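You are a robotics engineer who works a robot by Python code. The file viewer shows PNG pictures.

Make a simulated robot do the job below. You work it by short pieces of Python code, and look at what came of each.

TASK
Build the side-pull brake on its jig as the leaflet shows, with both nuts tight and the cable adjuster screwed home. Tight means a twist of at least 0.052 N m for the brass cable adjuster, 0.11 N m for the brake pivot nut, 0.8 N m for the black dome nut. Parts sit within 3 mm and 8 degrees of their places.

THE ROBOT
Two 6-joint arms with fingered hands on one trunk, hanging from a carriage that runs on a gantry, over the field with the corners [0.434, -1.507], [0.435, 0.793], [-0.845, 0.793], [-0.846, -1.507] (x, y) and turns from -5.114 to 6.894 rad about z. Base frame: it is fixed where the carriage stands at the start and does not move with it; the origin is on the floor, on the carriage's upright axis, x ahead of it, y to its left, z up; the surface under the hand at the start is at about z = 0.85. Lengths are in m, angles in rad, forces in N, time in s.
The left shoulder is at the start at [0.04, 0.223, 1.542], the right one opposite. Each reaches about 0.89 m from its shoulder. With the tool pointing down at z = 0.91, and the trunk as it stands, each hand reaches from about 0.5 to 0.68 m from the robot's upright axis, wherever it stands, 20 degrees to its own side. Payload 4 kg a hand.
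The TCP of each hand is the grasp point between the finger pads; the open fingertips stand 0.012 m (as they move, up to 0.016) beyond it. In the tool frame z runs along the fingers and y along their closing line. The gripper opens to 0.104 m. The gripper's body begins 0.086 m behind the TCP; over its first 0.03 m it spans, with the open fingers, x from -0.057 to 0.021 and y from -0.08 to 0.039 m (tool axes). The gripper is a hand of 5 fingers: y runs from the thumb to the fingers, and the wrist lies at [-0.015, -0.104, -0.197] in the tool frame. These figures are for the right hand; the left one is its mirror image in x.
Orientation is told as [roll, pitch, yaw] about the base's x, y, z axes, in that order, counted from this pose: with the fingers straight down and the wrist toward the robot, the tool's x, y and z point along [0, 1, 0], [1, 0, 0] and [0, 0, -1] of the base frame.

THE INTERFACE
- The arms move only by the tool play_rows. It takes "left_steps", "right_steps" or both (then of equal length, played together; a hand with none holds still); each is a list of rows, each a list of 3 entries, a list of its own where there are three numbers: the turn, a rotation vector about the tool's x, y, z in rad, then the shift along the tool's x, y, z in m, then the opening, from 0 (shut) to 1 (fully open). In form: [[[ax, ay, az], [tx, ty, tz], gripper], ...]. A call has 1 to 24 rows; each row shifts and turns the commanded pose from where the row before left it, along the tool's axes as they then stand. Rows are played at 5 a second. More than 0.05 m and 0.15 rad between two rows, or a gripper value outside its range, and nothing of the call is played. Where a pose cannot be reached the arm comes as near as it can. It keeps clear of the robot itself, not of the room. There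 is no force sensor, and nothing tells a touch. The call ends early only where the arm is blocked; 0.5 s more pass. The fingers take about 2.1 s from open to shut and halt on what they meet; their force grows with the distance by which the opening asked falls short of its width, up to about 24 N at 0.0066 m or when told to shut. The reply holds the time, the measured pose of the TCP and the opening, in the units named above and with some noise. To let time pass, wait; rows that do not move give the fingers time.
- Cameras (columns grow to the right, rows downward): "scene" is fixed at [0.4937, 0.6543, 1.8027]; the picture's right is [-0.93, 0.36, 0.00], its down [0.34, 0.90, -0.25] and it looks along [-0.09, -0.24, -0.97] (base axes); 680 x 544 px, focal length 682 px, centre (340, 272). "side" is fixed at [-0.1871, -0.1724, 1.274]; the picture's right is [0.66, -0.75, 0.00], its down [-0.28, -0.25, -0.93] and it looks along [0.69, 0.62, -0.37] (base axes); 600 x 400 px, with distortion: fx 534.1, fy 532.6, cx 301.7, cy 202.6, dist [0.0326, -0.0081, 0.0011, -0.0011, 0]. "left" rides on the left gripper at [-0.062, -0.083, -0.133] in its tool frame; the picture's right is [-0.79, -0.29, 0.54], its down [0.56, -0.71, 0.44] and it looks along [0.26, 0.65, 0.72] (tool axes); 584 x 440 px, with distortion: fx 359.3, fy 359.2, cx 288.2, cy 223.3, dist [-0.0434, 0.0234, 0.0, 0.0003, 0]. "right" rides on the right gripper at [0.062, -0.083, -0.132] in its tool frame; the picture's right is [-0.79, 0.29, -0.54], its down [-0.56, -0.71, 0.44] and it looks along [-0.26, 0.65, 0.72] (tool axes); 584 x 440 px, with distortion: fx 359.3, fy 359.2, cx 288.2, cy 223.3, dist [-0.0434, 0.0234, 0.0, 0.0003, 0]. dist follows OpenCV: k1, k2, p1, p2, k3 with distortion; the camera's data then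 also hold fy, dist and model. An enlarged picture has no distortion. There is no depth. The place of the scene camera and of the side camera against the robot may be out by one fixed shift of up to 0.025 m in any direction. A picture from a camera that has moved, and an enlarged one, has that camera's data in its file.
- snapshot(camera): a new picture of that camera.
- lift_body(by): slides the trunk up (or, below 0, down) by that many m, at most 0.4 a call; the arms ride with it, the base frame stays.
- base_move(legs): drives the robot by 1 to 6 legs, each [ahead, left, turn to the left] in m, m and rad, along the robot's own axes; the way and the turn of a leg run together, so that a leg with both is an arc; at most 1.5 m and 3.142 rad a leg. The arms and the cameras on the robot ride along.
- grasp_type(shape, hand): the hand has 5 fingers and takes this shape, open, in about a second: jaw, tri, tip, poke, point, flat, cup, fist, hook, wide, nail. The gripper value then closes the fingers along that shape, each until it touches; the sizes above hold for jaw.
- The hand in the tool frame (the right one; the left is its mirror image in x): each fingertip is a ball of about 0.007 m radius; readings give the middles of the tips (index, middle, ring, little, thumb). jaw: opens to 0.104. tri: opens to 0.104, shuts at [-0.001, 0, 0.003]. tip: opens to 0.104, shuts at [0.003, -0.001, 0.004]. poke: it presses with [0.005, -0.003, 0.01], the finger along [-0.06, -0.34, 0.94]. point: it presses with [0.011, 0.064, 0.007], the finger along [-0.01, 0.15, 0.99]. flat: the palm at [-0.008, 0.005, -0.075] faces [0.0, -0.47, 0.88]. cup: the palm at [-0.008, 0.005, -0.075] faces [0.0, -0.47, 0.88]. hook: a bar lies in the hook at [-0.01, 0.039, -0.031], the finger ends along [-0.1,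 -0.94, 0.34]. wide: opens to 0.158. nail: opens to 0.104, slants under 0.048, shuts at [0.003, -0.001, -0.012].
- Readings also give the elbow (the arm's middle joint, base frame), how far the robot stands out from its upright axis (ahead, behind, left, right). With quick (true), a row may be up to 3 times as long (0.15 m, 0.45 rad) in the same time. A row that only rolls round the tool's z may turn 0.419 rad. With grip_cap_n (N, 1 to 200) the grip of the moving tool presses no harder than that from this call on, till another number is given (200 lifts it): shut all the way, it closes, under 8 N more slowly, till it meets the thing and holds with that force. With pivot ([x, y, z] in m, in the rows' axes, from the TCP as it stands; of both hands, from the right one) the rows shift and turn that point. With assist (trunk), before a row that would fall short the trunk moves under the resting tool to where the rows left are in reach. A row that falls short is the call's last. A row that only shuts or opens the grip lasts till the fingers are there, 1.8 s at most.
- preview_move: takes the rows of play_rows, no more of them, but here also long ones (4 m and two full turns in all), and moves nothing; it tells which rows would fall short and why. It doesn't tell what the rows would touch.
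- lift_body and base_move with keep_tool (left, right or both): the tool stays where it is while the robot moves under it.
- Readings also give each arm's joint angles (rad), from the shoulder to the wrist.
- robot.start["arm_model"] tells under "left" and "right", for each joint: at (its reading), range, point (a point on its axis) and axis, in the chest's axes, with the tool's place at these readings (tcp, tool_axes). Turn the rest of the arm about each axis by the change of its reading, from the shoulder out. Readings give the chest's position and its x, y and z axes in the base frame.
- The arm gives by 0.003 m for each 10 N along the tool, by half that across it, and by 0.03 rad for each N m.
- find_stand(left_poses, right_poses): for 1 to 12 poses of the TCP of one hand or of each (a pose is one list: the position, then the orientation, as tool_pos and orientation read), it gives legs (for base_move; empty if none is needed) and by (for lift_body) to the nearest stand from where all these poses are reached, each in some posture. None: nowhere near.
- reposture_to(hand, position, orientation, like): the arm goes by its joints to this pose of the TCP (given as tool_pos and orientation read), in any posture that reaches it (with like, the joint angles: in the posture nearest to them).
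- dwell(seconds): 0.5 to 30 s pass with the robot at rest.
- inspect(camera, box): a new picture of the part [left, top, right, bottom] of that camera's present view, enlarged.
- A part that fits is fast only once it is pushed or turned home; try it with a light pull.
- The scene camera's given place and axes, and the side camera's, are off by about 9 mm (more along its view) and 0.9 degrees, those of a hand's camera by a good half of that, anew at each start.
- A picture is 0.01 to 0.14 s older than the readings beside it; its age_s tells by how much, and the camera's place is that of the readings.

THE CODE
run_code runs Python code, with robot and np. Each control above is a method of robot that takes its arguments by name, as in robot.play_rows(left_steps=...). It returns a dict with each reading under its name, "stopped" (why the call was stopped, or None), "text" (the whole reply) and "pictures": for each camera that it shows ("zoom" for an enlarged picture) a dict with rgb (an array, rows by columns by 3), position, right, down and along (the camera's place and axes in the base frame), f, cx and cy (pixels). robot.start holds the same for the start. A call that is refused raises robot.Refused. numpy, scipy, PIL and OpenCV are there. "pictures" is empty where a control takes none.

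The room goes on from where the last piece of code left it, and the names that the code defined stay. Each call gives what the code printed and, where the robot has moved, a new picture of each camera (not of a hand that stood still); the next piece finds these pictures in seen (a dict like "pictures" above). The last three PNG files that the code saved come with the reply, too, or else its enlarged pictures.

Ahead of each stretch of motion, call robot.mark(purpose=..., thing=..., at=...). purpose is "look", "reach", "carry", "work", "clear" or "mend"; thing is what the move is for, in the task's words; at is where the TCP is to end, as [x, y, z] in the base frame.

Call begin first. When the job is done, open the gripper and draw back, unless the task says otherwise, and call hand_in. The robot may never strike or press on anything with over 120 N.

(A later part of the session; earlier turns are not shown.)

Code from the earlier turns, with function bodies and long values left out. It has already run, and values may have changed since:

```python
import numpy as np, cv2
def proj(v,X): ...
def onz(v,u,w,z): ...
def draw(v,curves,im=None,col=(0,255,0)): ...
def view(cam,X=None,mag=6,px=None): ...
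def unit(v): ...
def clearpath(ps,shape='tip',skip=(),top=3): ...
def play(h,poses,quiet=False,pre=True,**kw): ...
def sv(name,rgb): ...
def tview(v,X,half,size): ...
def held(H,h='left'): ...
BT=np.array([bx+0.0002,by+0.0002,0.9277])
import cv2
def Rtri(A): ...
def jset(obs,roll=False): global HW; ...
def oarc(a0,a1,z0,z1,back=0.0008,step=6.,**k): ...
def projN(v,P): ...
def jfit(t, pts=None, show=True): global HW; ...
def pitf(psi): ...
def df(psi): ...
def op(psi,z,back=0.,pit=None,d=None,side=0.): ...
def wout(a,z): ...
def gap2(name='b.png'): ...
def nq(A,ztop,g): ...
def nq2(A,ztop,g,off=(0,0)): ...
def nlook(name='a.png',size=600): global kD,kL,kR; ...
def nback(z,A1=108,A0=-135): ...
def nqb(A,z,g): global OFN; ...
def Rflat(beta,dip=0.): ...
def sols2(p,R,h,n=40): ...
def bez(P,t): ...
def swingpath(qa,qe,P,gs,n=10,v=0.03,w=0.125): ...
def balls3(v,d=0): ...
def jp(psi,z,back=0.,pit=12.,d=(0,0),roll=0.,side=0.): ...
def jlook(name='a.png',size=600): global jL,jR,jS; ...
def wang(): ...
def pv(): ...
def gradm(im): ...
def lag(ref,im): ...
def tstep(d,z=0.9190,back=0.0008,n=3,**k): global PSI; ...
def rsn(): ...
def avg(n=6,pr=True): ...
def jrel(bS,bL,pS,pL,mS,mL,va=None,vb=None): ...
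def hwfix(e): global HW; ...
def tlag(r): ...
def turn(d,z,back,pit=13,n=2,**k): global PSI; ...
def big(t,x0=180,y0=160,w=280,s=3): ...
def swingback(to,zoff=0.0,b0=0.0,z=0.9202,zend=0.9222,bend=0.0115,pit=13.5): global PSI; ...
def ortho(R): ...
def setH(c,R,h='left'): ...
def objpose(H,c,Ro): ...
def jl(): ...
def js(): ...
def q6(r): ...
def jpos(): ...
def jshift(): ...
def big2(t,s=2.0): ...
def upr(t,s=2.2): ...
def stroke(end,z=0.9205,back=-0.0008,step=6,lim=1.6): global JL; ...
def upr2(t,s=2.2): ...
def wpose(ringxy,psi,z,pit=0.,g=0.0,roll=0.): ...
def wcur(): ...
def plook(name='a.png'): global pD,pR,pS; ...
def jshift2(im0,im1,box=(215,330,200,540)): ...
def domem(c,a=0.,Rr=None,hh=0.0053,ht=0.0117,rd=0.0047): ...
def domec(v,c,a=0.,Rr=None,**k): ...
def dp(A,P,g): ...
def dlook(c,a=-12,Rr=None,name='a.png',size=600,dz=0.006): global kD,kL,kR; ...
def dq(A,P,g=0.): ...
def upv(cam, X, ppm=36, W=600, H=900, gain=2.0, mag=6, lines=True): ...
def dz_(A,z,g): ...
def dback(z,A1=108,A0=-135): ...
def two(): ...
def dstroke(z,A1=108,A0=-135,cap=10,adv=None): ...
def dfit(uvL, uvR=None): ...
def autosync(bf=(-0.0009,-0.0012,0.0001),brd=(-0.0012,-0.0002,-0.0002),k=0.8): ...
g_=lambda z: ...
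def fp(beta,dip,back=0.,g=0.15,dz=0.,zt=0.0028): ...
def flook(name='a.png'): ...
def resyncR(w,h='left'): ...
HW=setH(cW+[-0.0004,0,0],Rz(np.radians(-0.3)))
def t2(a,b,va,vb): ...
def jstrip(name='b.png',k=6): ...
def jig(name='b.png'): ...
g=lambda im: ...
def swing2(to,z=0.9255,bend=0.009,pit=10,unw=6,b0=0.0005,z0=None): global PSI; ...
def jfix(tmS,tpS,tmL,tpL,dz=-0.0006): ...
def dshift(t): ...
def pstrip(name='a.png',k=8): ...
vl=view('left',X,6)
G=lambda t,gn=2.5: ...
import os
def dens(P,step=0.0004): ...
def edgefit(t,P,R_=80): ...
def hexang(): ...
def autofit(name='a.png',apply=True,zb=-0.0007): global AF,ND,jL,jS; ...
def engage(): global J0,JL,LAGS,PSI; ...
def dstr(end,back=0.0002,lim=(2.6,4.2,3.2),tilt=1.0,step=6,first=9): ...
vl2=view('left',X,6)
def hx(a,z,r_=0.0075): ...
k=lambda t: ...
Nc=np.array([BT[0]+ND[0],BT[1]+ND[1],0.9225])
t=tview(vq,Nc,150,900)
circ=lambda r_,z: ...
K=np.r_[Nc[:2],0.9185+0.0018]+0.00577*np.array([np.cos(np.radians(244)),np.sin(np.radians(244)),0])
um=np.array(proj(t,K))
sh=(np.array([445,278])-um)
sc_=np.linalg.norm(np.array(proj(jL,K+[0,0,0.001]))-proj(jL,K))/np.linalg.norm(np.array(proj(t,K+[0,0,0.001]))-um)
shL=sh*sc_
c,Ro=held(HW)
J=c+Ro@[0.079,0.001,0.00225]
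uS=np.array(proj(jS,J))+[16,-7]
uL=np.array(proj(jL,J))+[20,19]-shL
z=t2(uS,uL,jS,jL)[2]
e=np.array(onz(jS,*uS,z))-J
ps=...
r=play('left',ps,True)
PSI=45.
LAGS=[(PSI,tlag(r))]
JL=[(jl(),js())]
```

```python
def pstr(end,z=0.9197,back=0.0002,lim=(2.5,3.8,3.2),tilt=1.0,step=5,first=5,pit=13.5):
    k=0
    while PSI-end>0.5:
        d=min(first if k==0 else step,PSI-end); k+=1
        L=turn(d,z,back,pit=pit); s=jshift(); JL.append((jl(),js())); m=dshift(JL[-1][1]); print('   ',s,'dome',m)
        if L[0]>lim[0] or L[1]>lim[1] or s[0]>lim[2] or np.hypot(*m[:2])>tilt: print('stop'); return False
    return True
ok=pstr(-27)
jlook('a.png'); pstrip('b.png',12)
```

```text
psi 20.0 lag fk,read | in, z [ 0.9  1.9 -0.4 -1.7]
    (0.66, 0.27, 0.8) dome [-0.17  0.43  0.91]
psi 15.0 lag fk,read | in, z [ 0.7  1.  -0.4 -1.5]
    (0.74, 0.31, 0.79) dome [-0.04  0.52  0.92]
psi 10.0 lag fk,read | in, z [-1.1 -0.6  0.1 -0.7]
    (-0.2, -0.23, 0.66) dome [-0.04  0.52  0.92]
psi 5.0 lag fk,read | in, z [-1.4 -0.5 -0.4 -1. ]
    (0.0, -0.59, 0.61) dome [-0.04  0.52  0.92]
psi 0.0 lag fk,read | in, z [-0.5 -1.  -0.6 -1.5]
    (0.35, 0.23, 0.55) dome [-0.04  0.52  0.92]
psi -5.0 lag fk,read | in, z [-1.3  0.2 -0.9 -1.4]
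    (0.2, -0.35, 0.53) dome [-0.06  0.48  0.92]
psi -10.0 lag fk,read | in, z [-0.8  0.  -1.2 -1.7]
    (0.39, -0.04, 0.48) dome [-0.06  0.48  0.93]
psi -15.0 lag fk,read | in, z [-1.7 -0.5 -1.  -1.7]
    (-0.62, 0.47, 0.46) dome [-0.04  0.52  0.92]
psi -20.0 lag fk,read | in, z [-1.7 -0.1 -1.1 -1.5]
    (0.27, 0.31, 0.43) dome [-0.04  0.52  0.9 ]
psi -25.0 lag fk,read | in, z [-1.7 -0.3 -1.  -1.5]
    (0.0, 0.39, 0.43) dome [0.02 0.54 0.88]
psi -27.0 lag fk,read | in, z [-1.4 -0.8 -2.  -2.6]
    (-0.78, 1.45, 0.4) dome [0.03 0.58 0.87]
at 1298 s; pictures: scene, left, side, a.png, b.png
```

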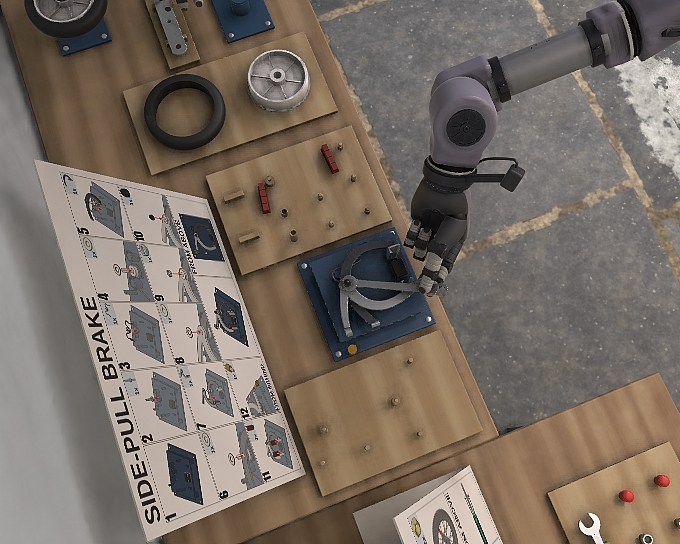

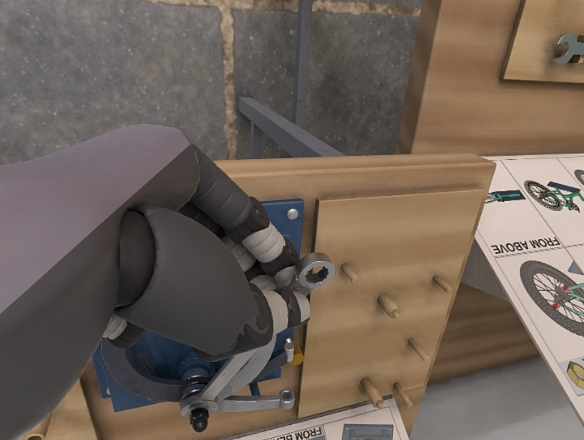

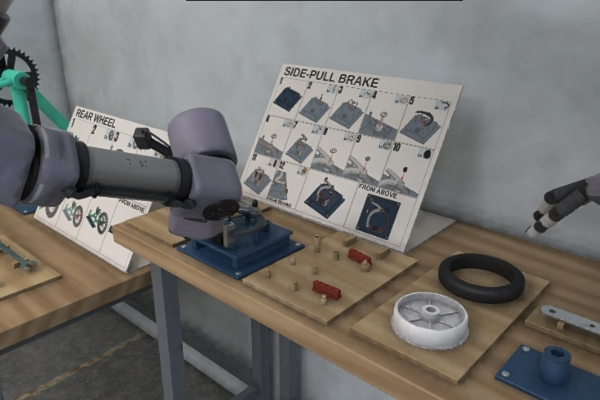

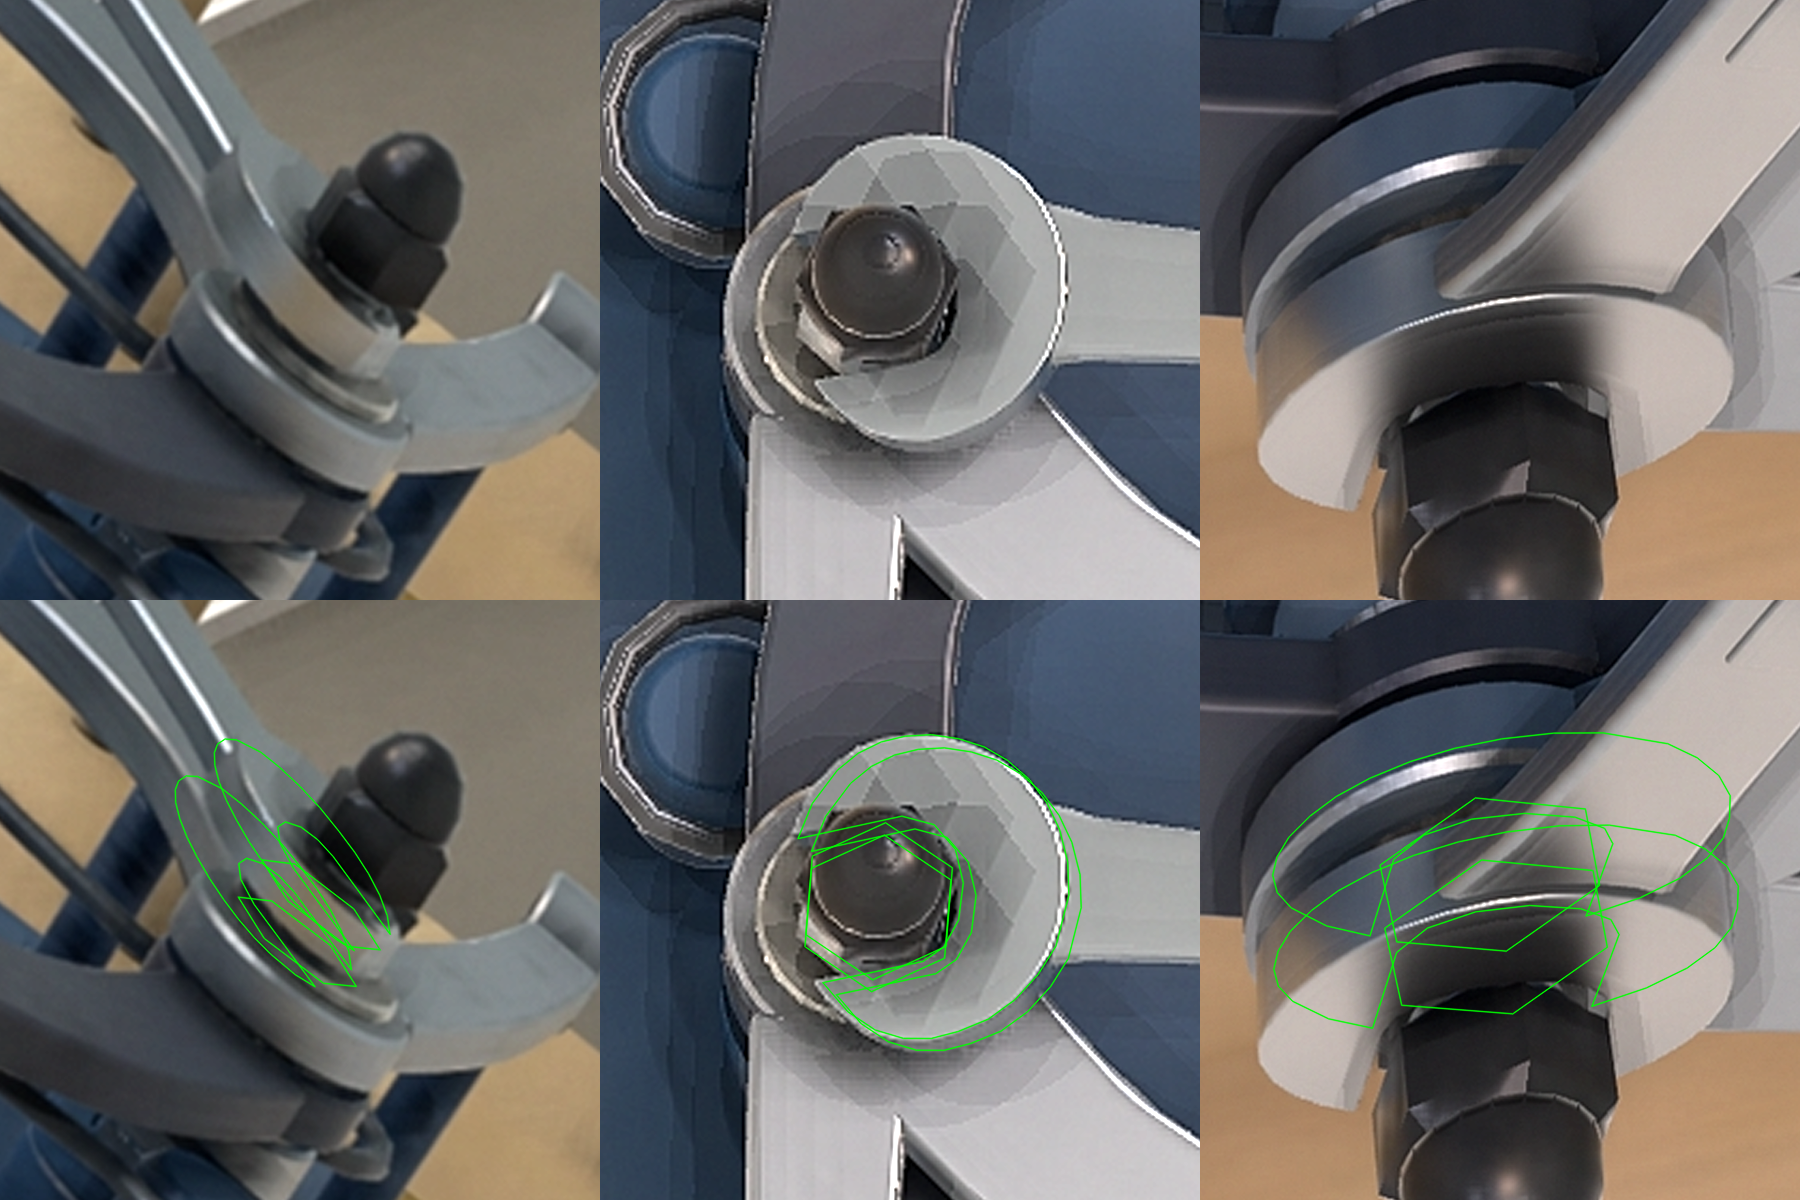

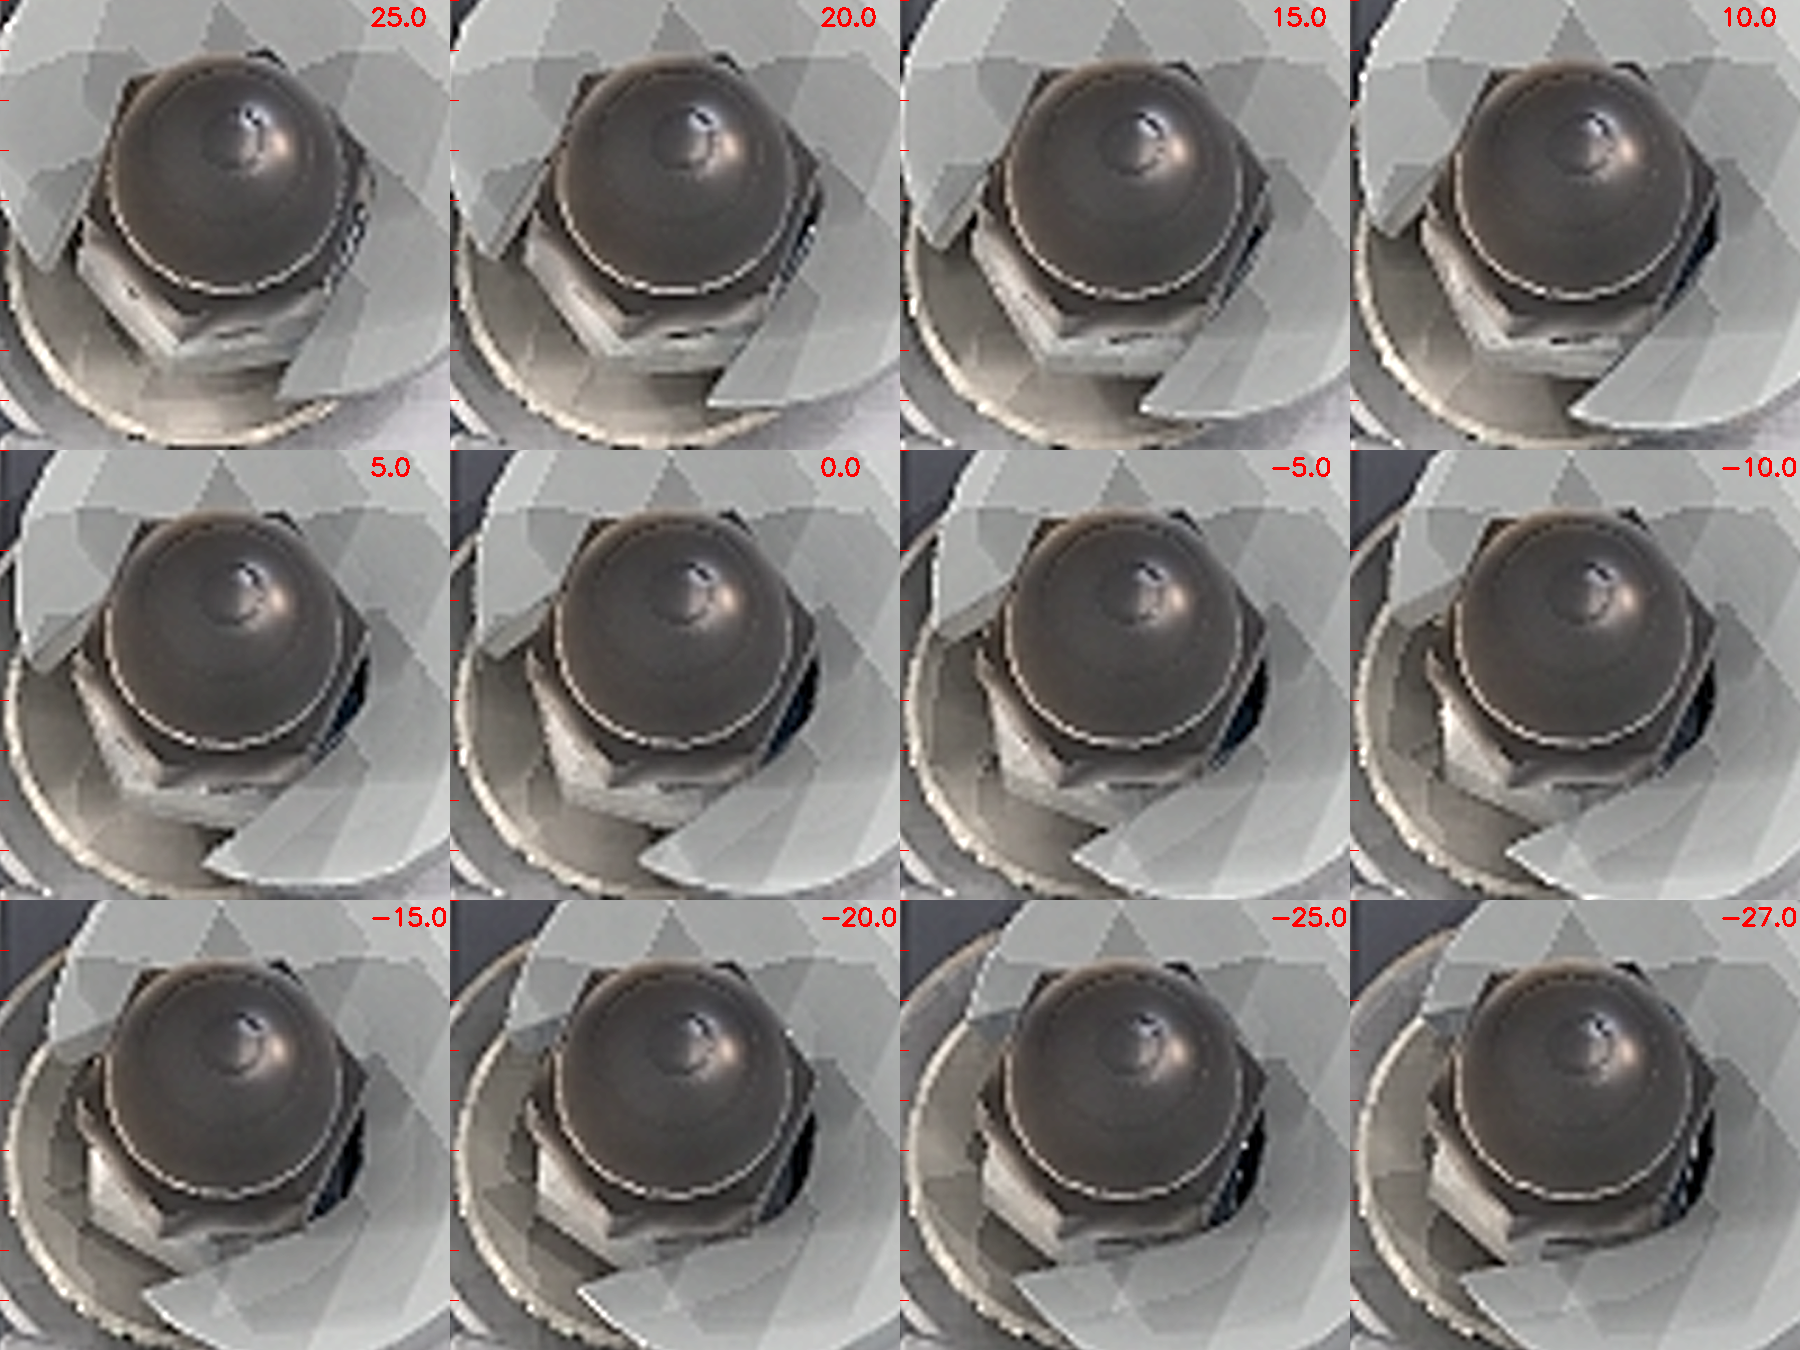

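```python
ps=[jp(PSI+7*f,0.9197+dz,back=b,pit=13.5) for f,b,dz in ((0.45,0.0005,0),(0.8,0.0015,0.0002),(1,0.004,0.0005),(1.1,0.008,0.001),(1.3,0.012,0.0015),(1.9,0.0145,0.002),(2.6,0.0155,0.002),(2.6,0.0155,0.002))]
print(clearpath(ps,'tri',skip=('wrench','ring','dome','bolt')))
r=play('left',ps); PSI+=7*2.6
Xq=np.array([BT[0],BT[1],0.922])
def upr(v,X,ppm=36,W=800,H=900,gain=2.0):
    o=np.array(v['position']); d=unit((np.asarray(X)-o)*[1,1,0]); s=np.array([d[1],-d[0],0]); cs=[(-1,-1),(1,-1),(1,1),(-1,1)]
    src=np.float32([proj(v,X+s*a*W/2/ppm*1e-3-np.array([0,0,b*H/2/ppm*1e-3])) for a,b in cs])
    M=cv2.getPerspectiveTransform(np.float32([[0,0],[W,0],[W,H],[0,H]]),src)
    im=cv2.warpPerspective(v['rgb'],M,(W,H),flags=cv2.INTER_CUBIC|cv2.WARP_INVERSE_MAP); im=(255*np.clip(im/255.*gain,0,1)**0.75).astype(np.uint8).copy()
    for k in range(-12,13):
        y=int(H/2-k*ppm); cv2.line(im,(0,y),(12,y),(255,0,0),1); cv2.putText(im,'%.0f'%(X[2]*1e3+k),(14,y+4),0,0.4,(255,0,0),1)
    return im
vq1=view('right',Xq,6)
print(kR.get('pid'),vq1.get('pid'),kR['position'],vq1['position'])
sv('a.png',np.hstack([upr(kR,Xq),upr(vq1,Xq)]))
```

```text
[(5.2, 'middle', 'hL', 0), (9.5, 'middle', 'lt7', 0), (13.9, 'little', 'hD', 0)]
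left644 t 1300.4 cmd [0.2775 0.4743 0.9458] rpy [ -42.2   69.9 -159.9] w 0.0 | read-cmd [-0.3  2.5 -1.3] fk-cmd [ 0.6 -0.4 -0.5] rot [1. 6. 1.] 
right183e right183e [ 0.3691 -0.1322  1.0807] [ 0.3689 -0.1324  1.0818]
at 1300 s; pictures: scene, left, side, a.png
```

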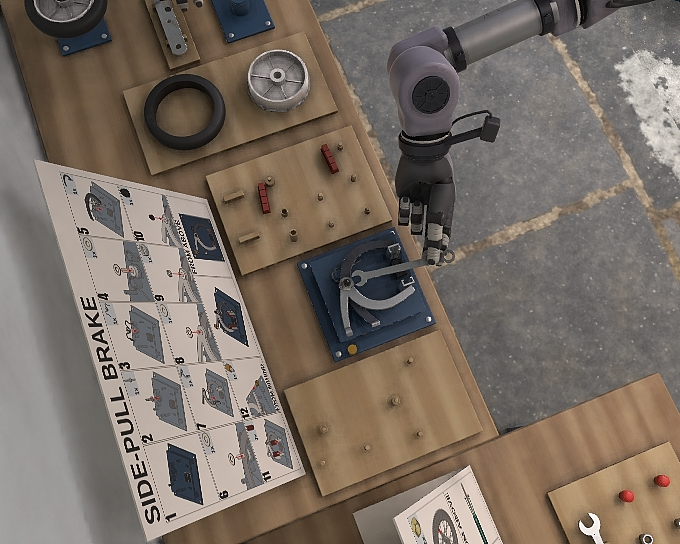

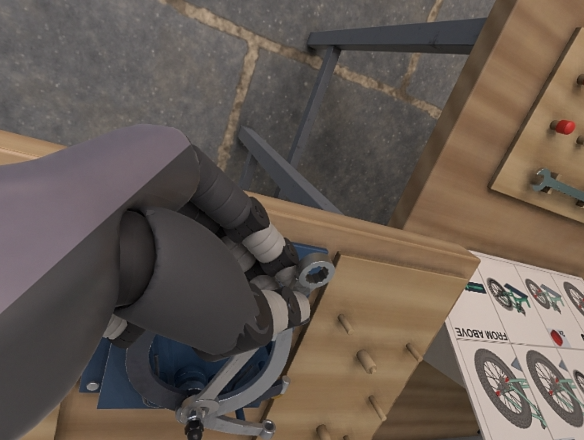

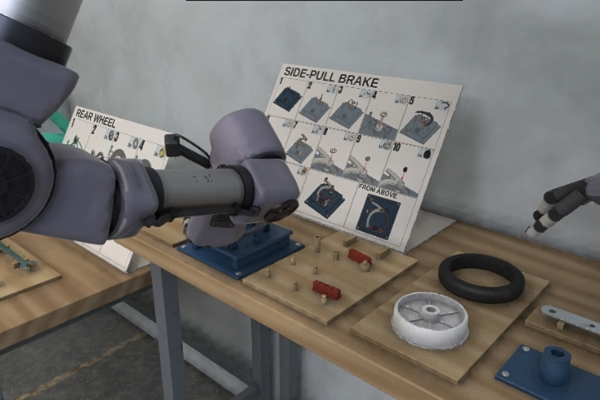

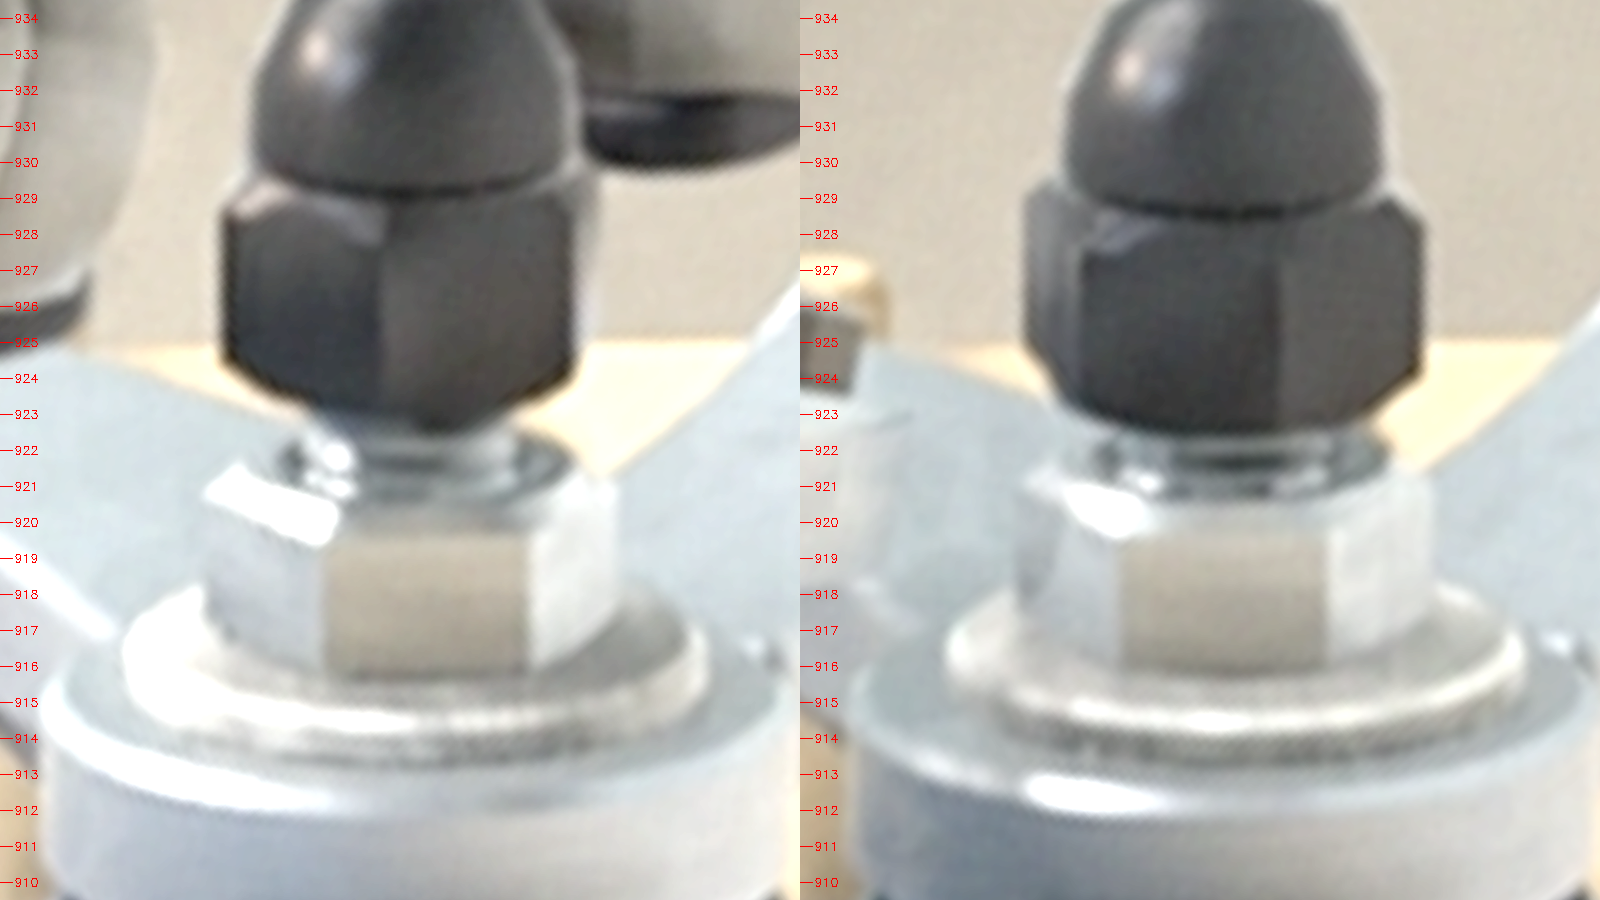

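```python
sn=robot.snapshot(camera='right')['pictures']['right']['rgb']
sv('a.png',cv2.resize(sn,None,fx=2,fy=2))
c_=robot.inspect(camera='side',box=[312,170,352,210])['pictures']['zoom']['rgb']
b=robot.inspect(camera='scene',box=[205,278,255,328])['pictures']['zoom']['rgb']
f=lambda x:(255*np.clip(cv2.resize(x,(900,900),interpolation=cv2.INTER_CUBIC)/255.*1.6,0,1)**0.7).astype(np.uint8)
sv('b.png',np.hstack([f(c_),f(np.ascontiguousarray(np.rot90(b,-1)))]))
```

```text
at 1300 s; pictures: a.png, b.png
```

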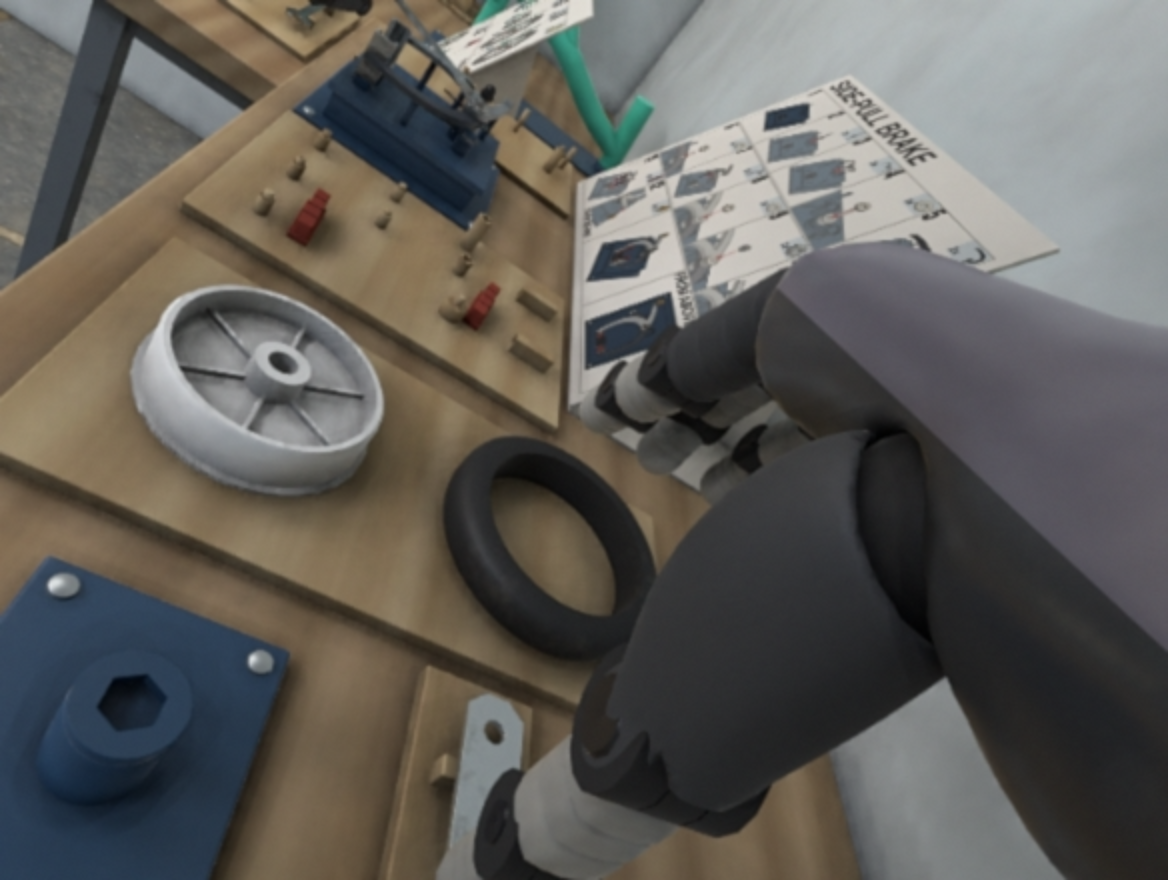

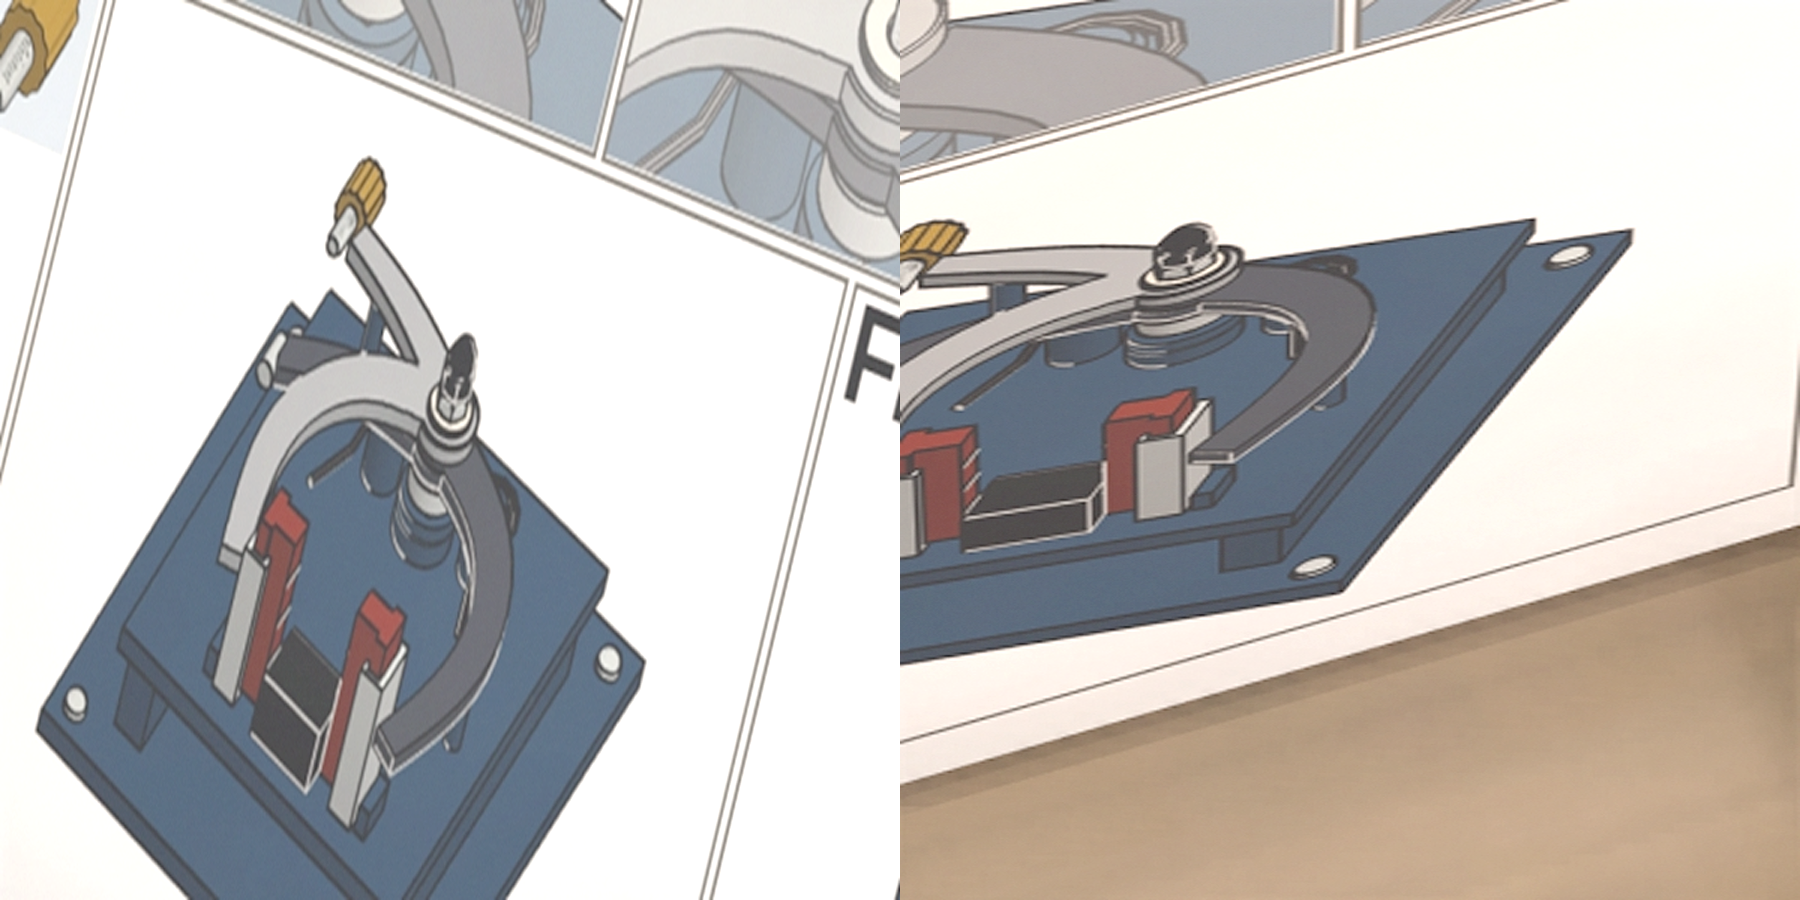

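```python
f=lambda x:(255*np.clip(cv2.resize(x,(600,900),interpolation=cv2.INTER_CUBIC)/255.*1.35,0,1)**0.8).astype(np.uint8)
ims=[robot.inspect(camera='side',box=b)['pictures']['zoom']['rgb'] for b in ([326,181,338,199],[384,172,402,199],[352,162,370,189])]
sv('a.png',np.hstack([f(x) for x in ims])); print([x.shape for x in ims])
ims=[robot.inspect(camera='right',box=b)['pictures']['zoom']['rgb'] for b in ([306,110,336,140],[285,88,325,128])]
sv('b.png',np.hstack([cv2.resize(np.ascontiguousarray(np.rot90(x,1)),(900,900),interpolation=cv2.INTER_CUBIC) for x in ims]))
```

```text
[(396, 600, 3), (396, 600, 3), (396, 600, 3)]
at 1300 s; pictures: a.png, b.png
```

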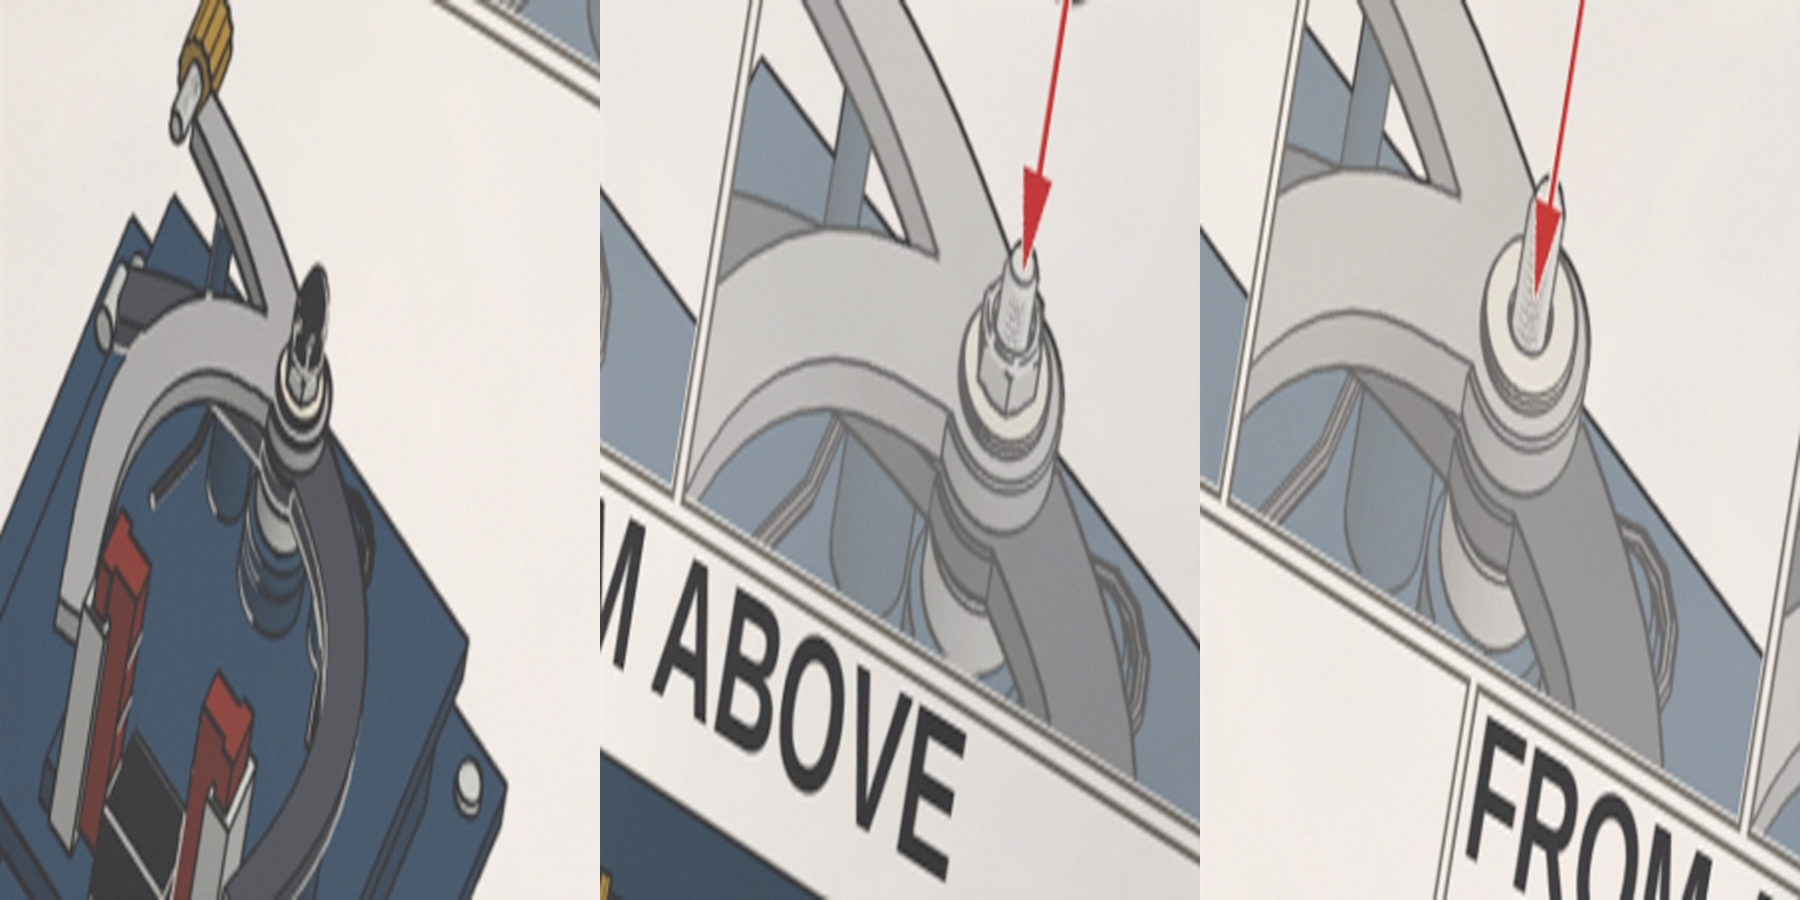

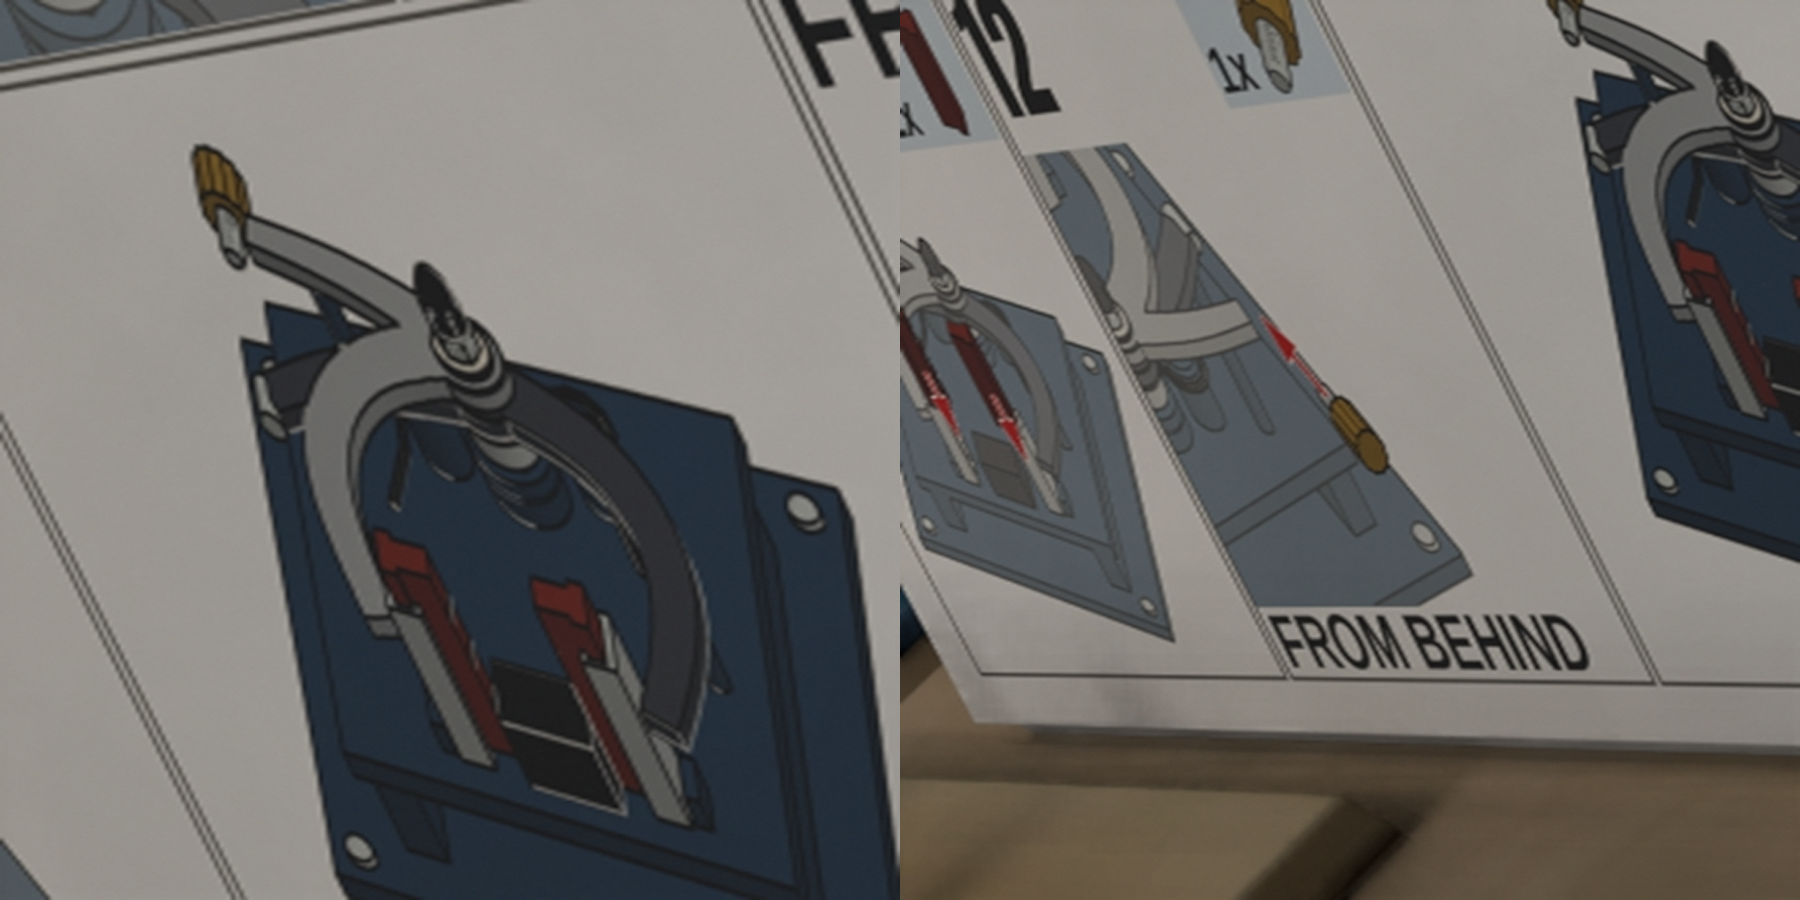

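```python
X=np.array([BT[0],BT[1],0.893])
vl3=view('left',X,8)
t3=G(tview(vl3,X,147,600)); t1=G(tview(vl,X,110,600)); t2_=G(tview(vl2,X,110,600))
sv('a.png',np.vstack([np.hstack([draw(t,[]) for t in (t1,t2_,t3)]),np.hstack([draw(t,[hx(30,0.895)]) for t in (t1,t2_,t3)])]))
NUT={'z':0.9262,'a':0}; print(hexang())
import glob
fs=sorted(glob.glob('pics/*'),key=os.path.getmtime); print(len(fs),fs[-5:])
```

```text
(np.float64(43.66843361061764), array([0.3951, 0.4625, 0.9281]))
6686 ['pics/1631_zoom.json', 'pics/2194_zoom.png', 'pics/2916_zoom.json', 'pics/564_zoom.json', 'pics/123_zoom.png']
at 1300 s; pictures: a.png
```

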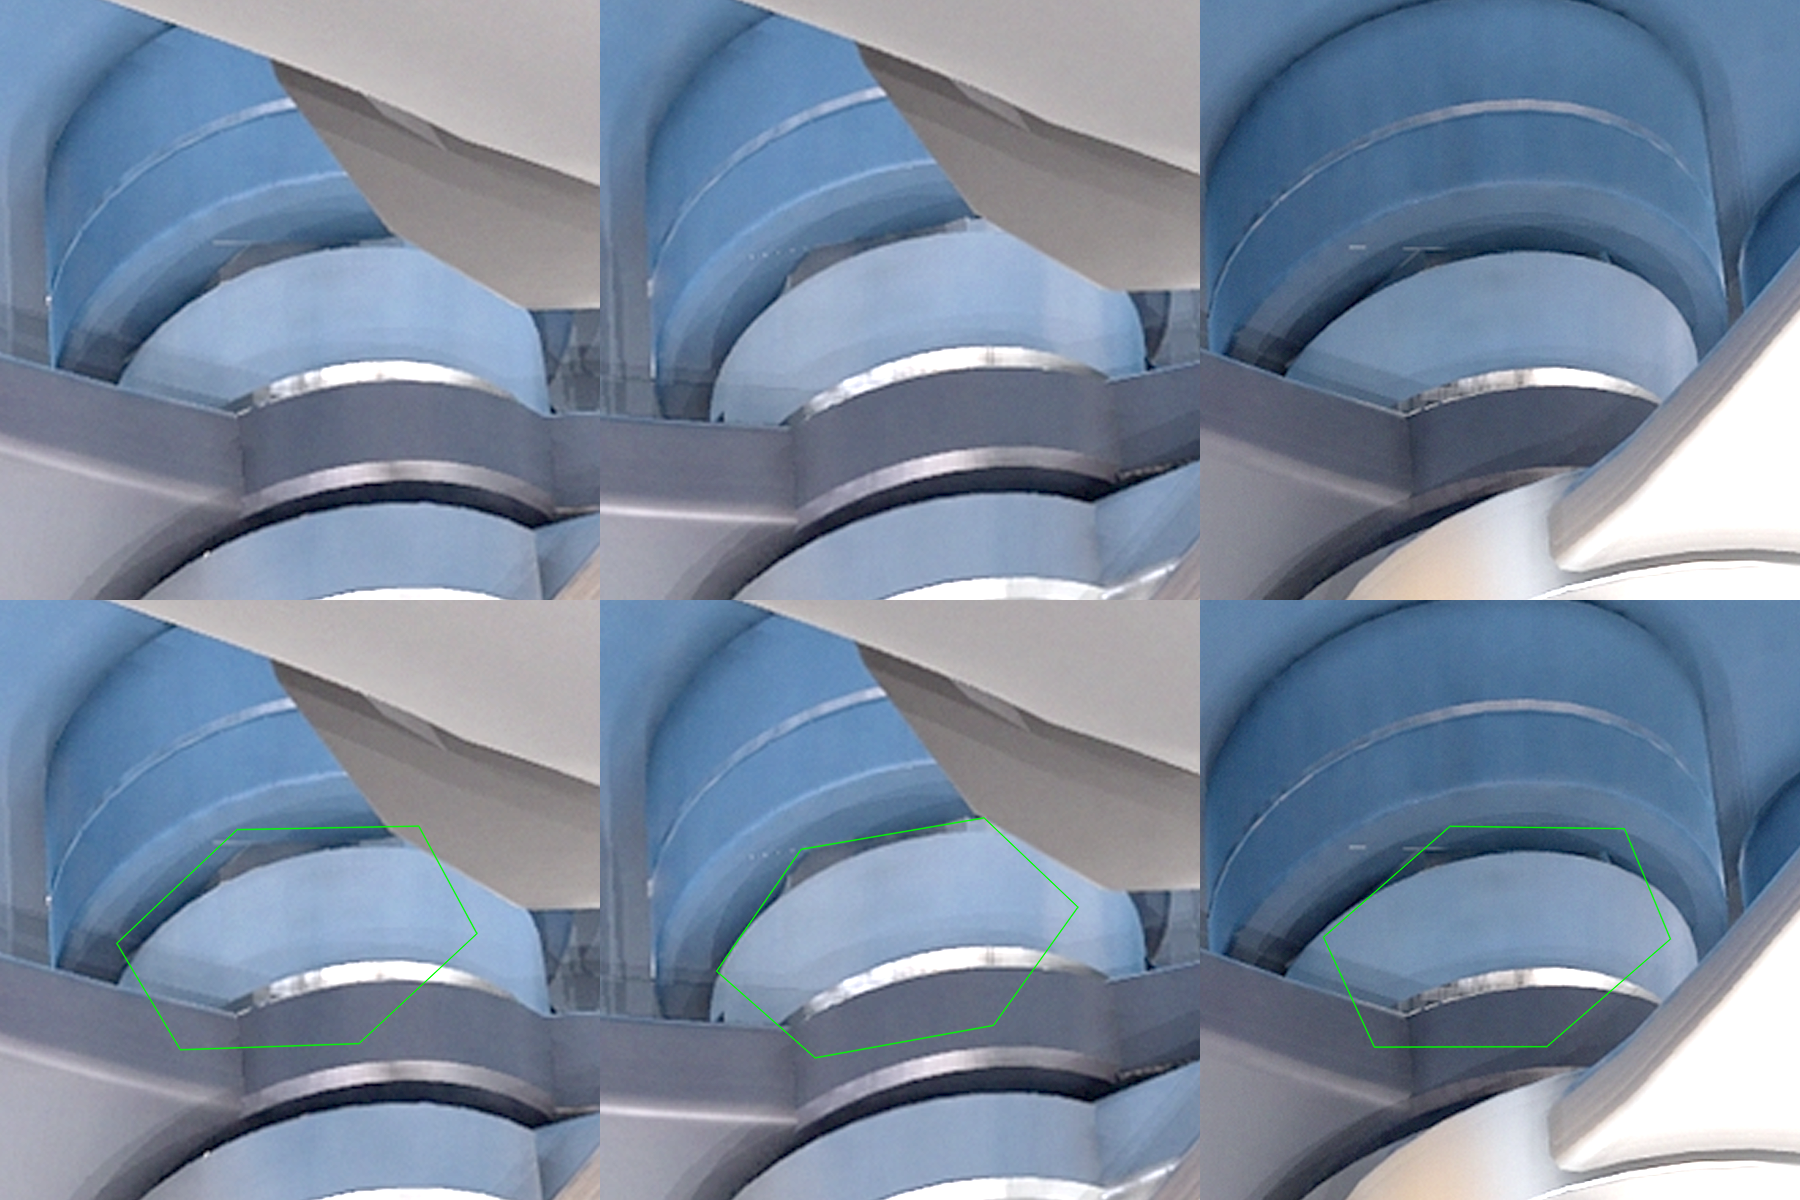

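```python
import json
zs=sorted([int(os.path.basename(f).split('_')[0]) for f in glob.glob('pics/*_zoom.json')])
print(zs[-3:]); print(open('pics/%d_zoom.json'%zs[-1]).read()[:700])
```

```text
[3513, 3514, 3515]
{"position": [0.4937, 0.6543, 1.8027], "right": [-0.9348, 0.3552, 0.0], "down": [0.3436, 0.9041, -0.254], "along": [-0.0902, -0.2374, -0.9672], "f": 4066.2, "cx": 298.2, "cy": 209.4, "age_s": 0.083}
at 1300 s; pictures: none, as the robot has not moved
```

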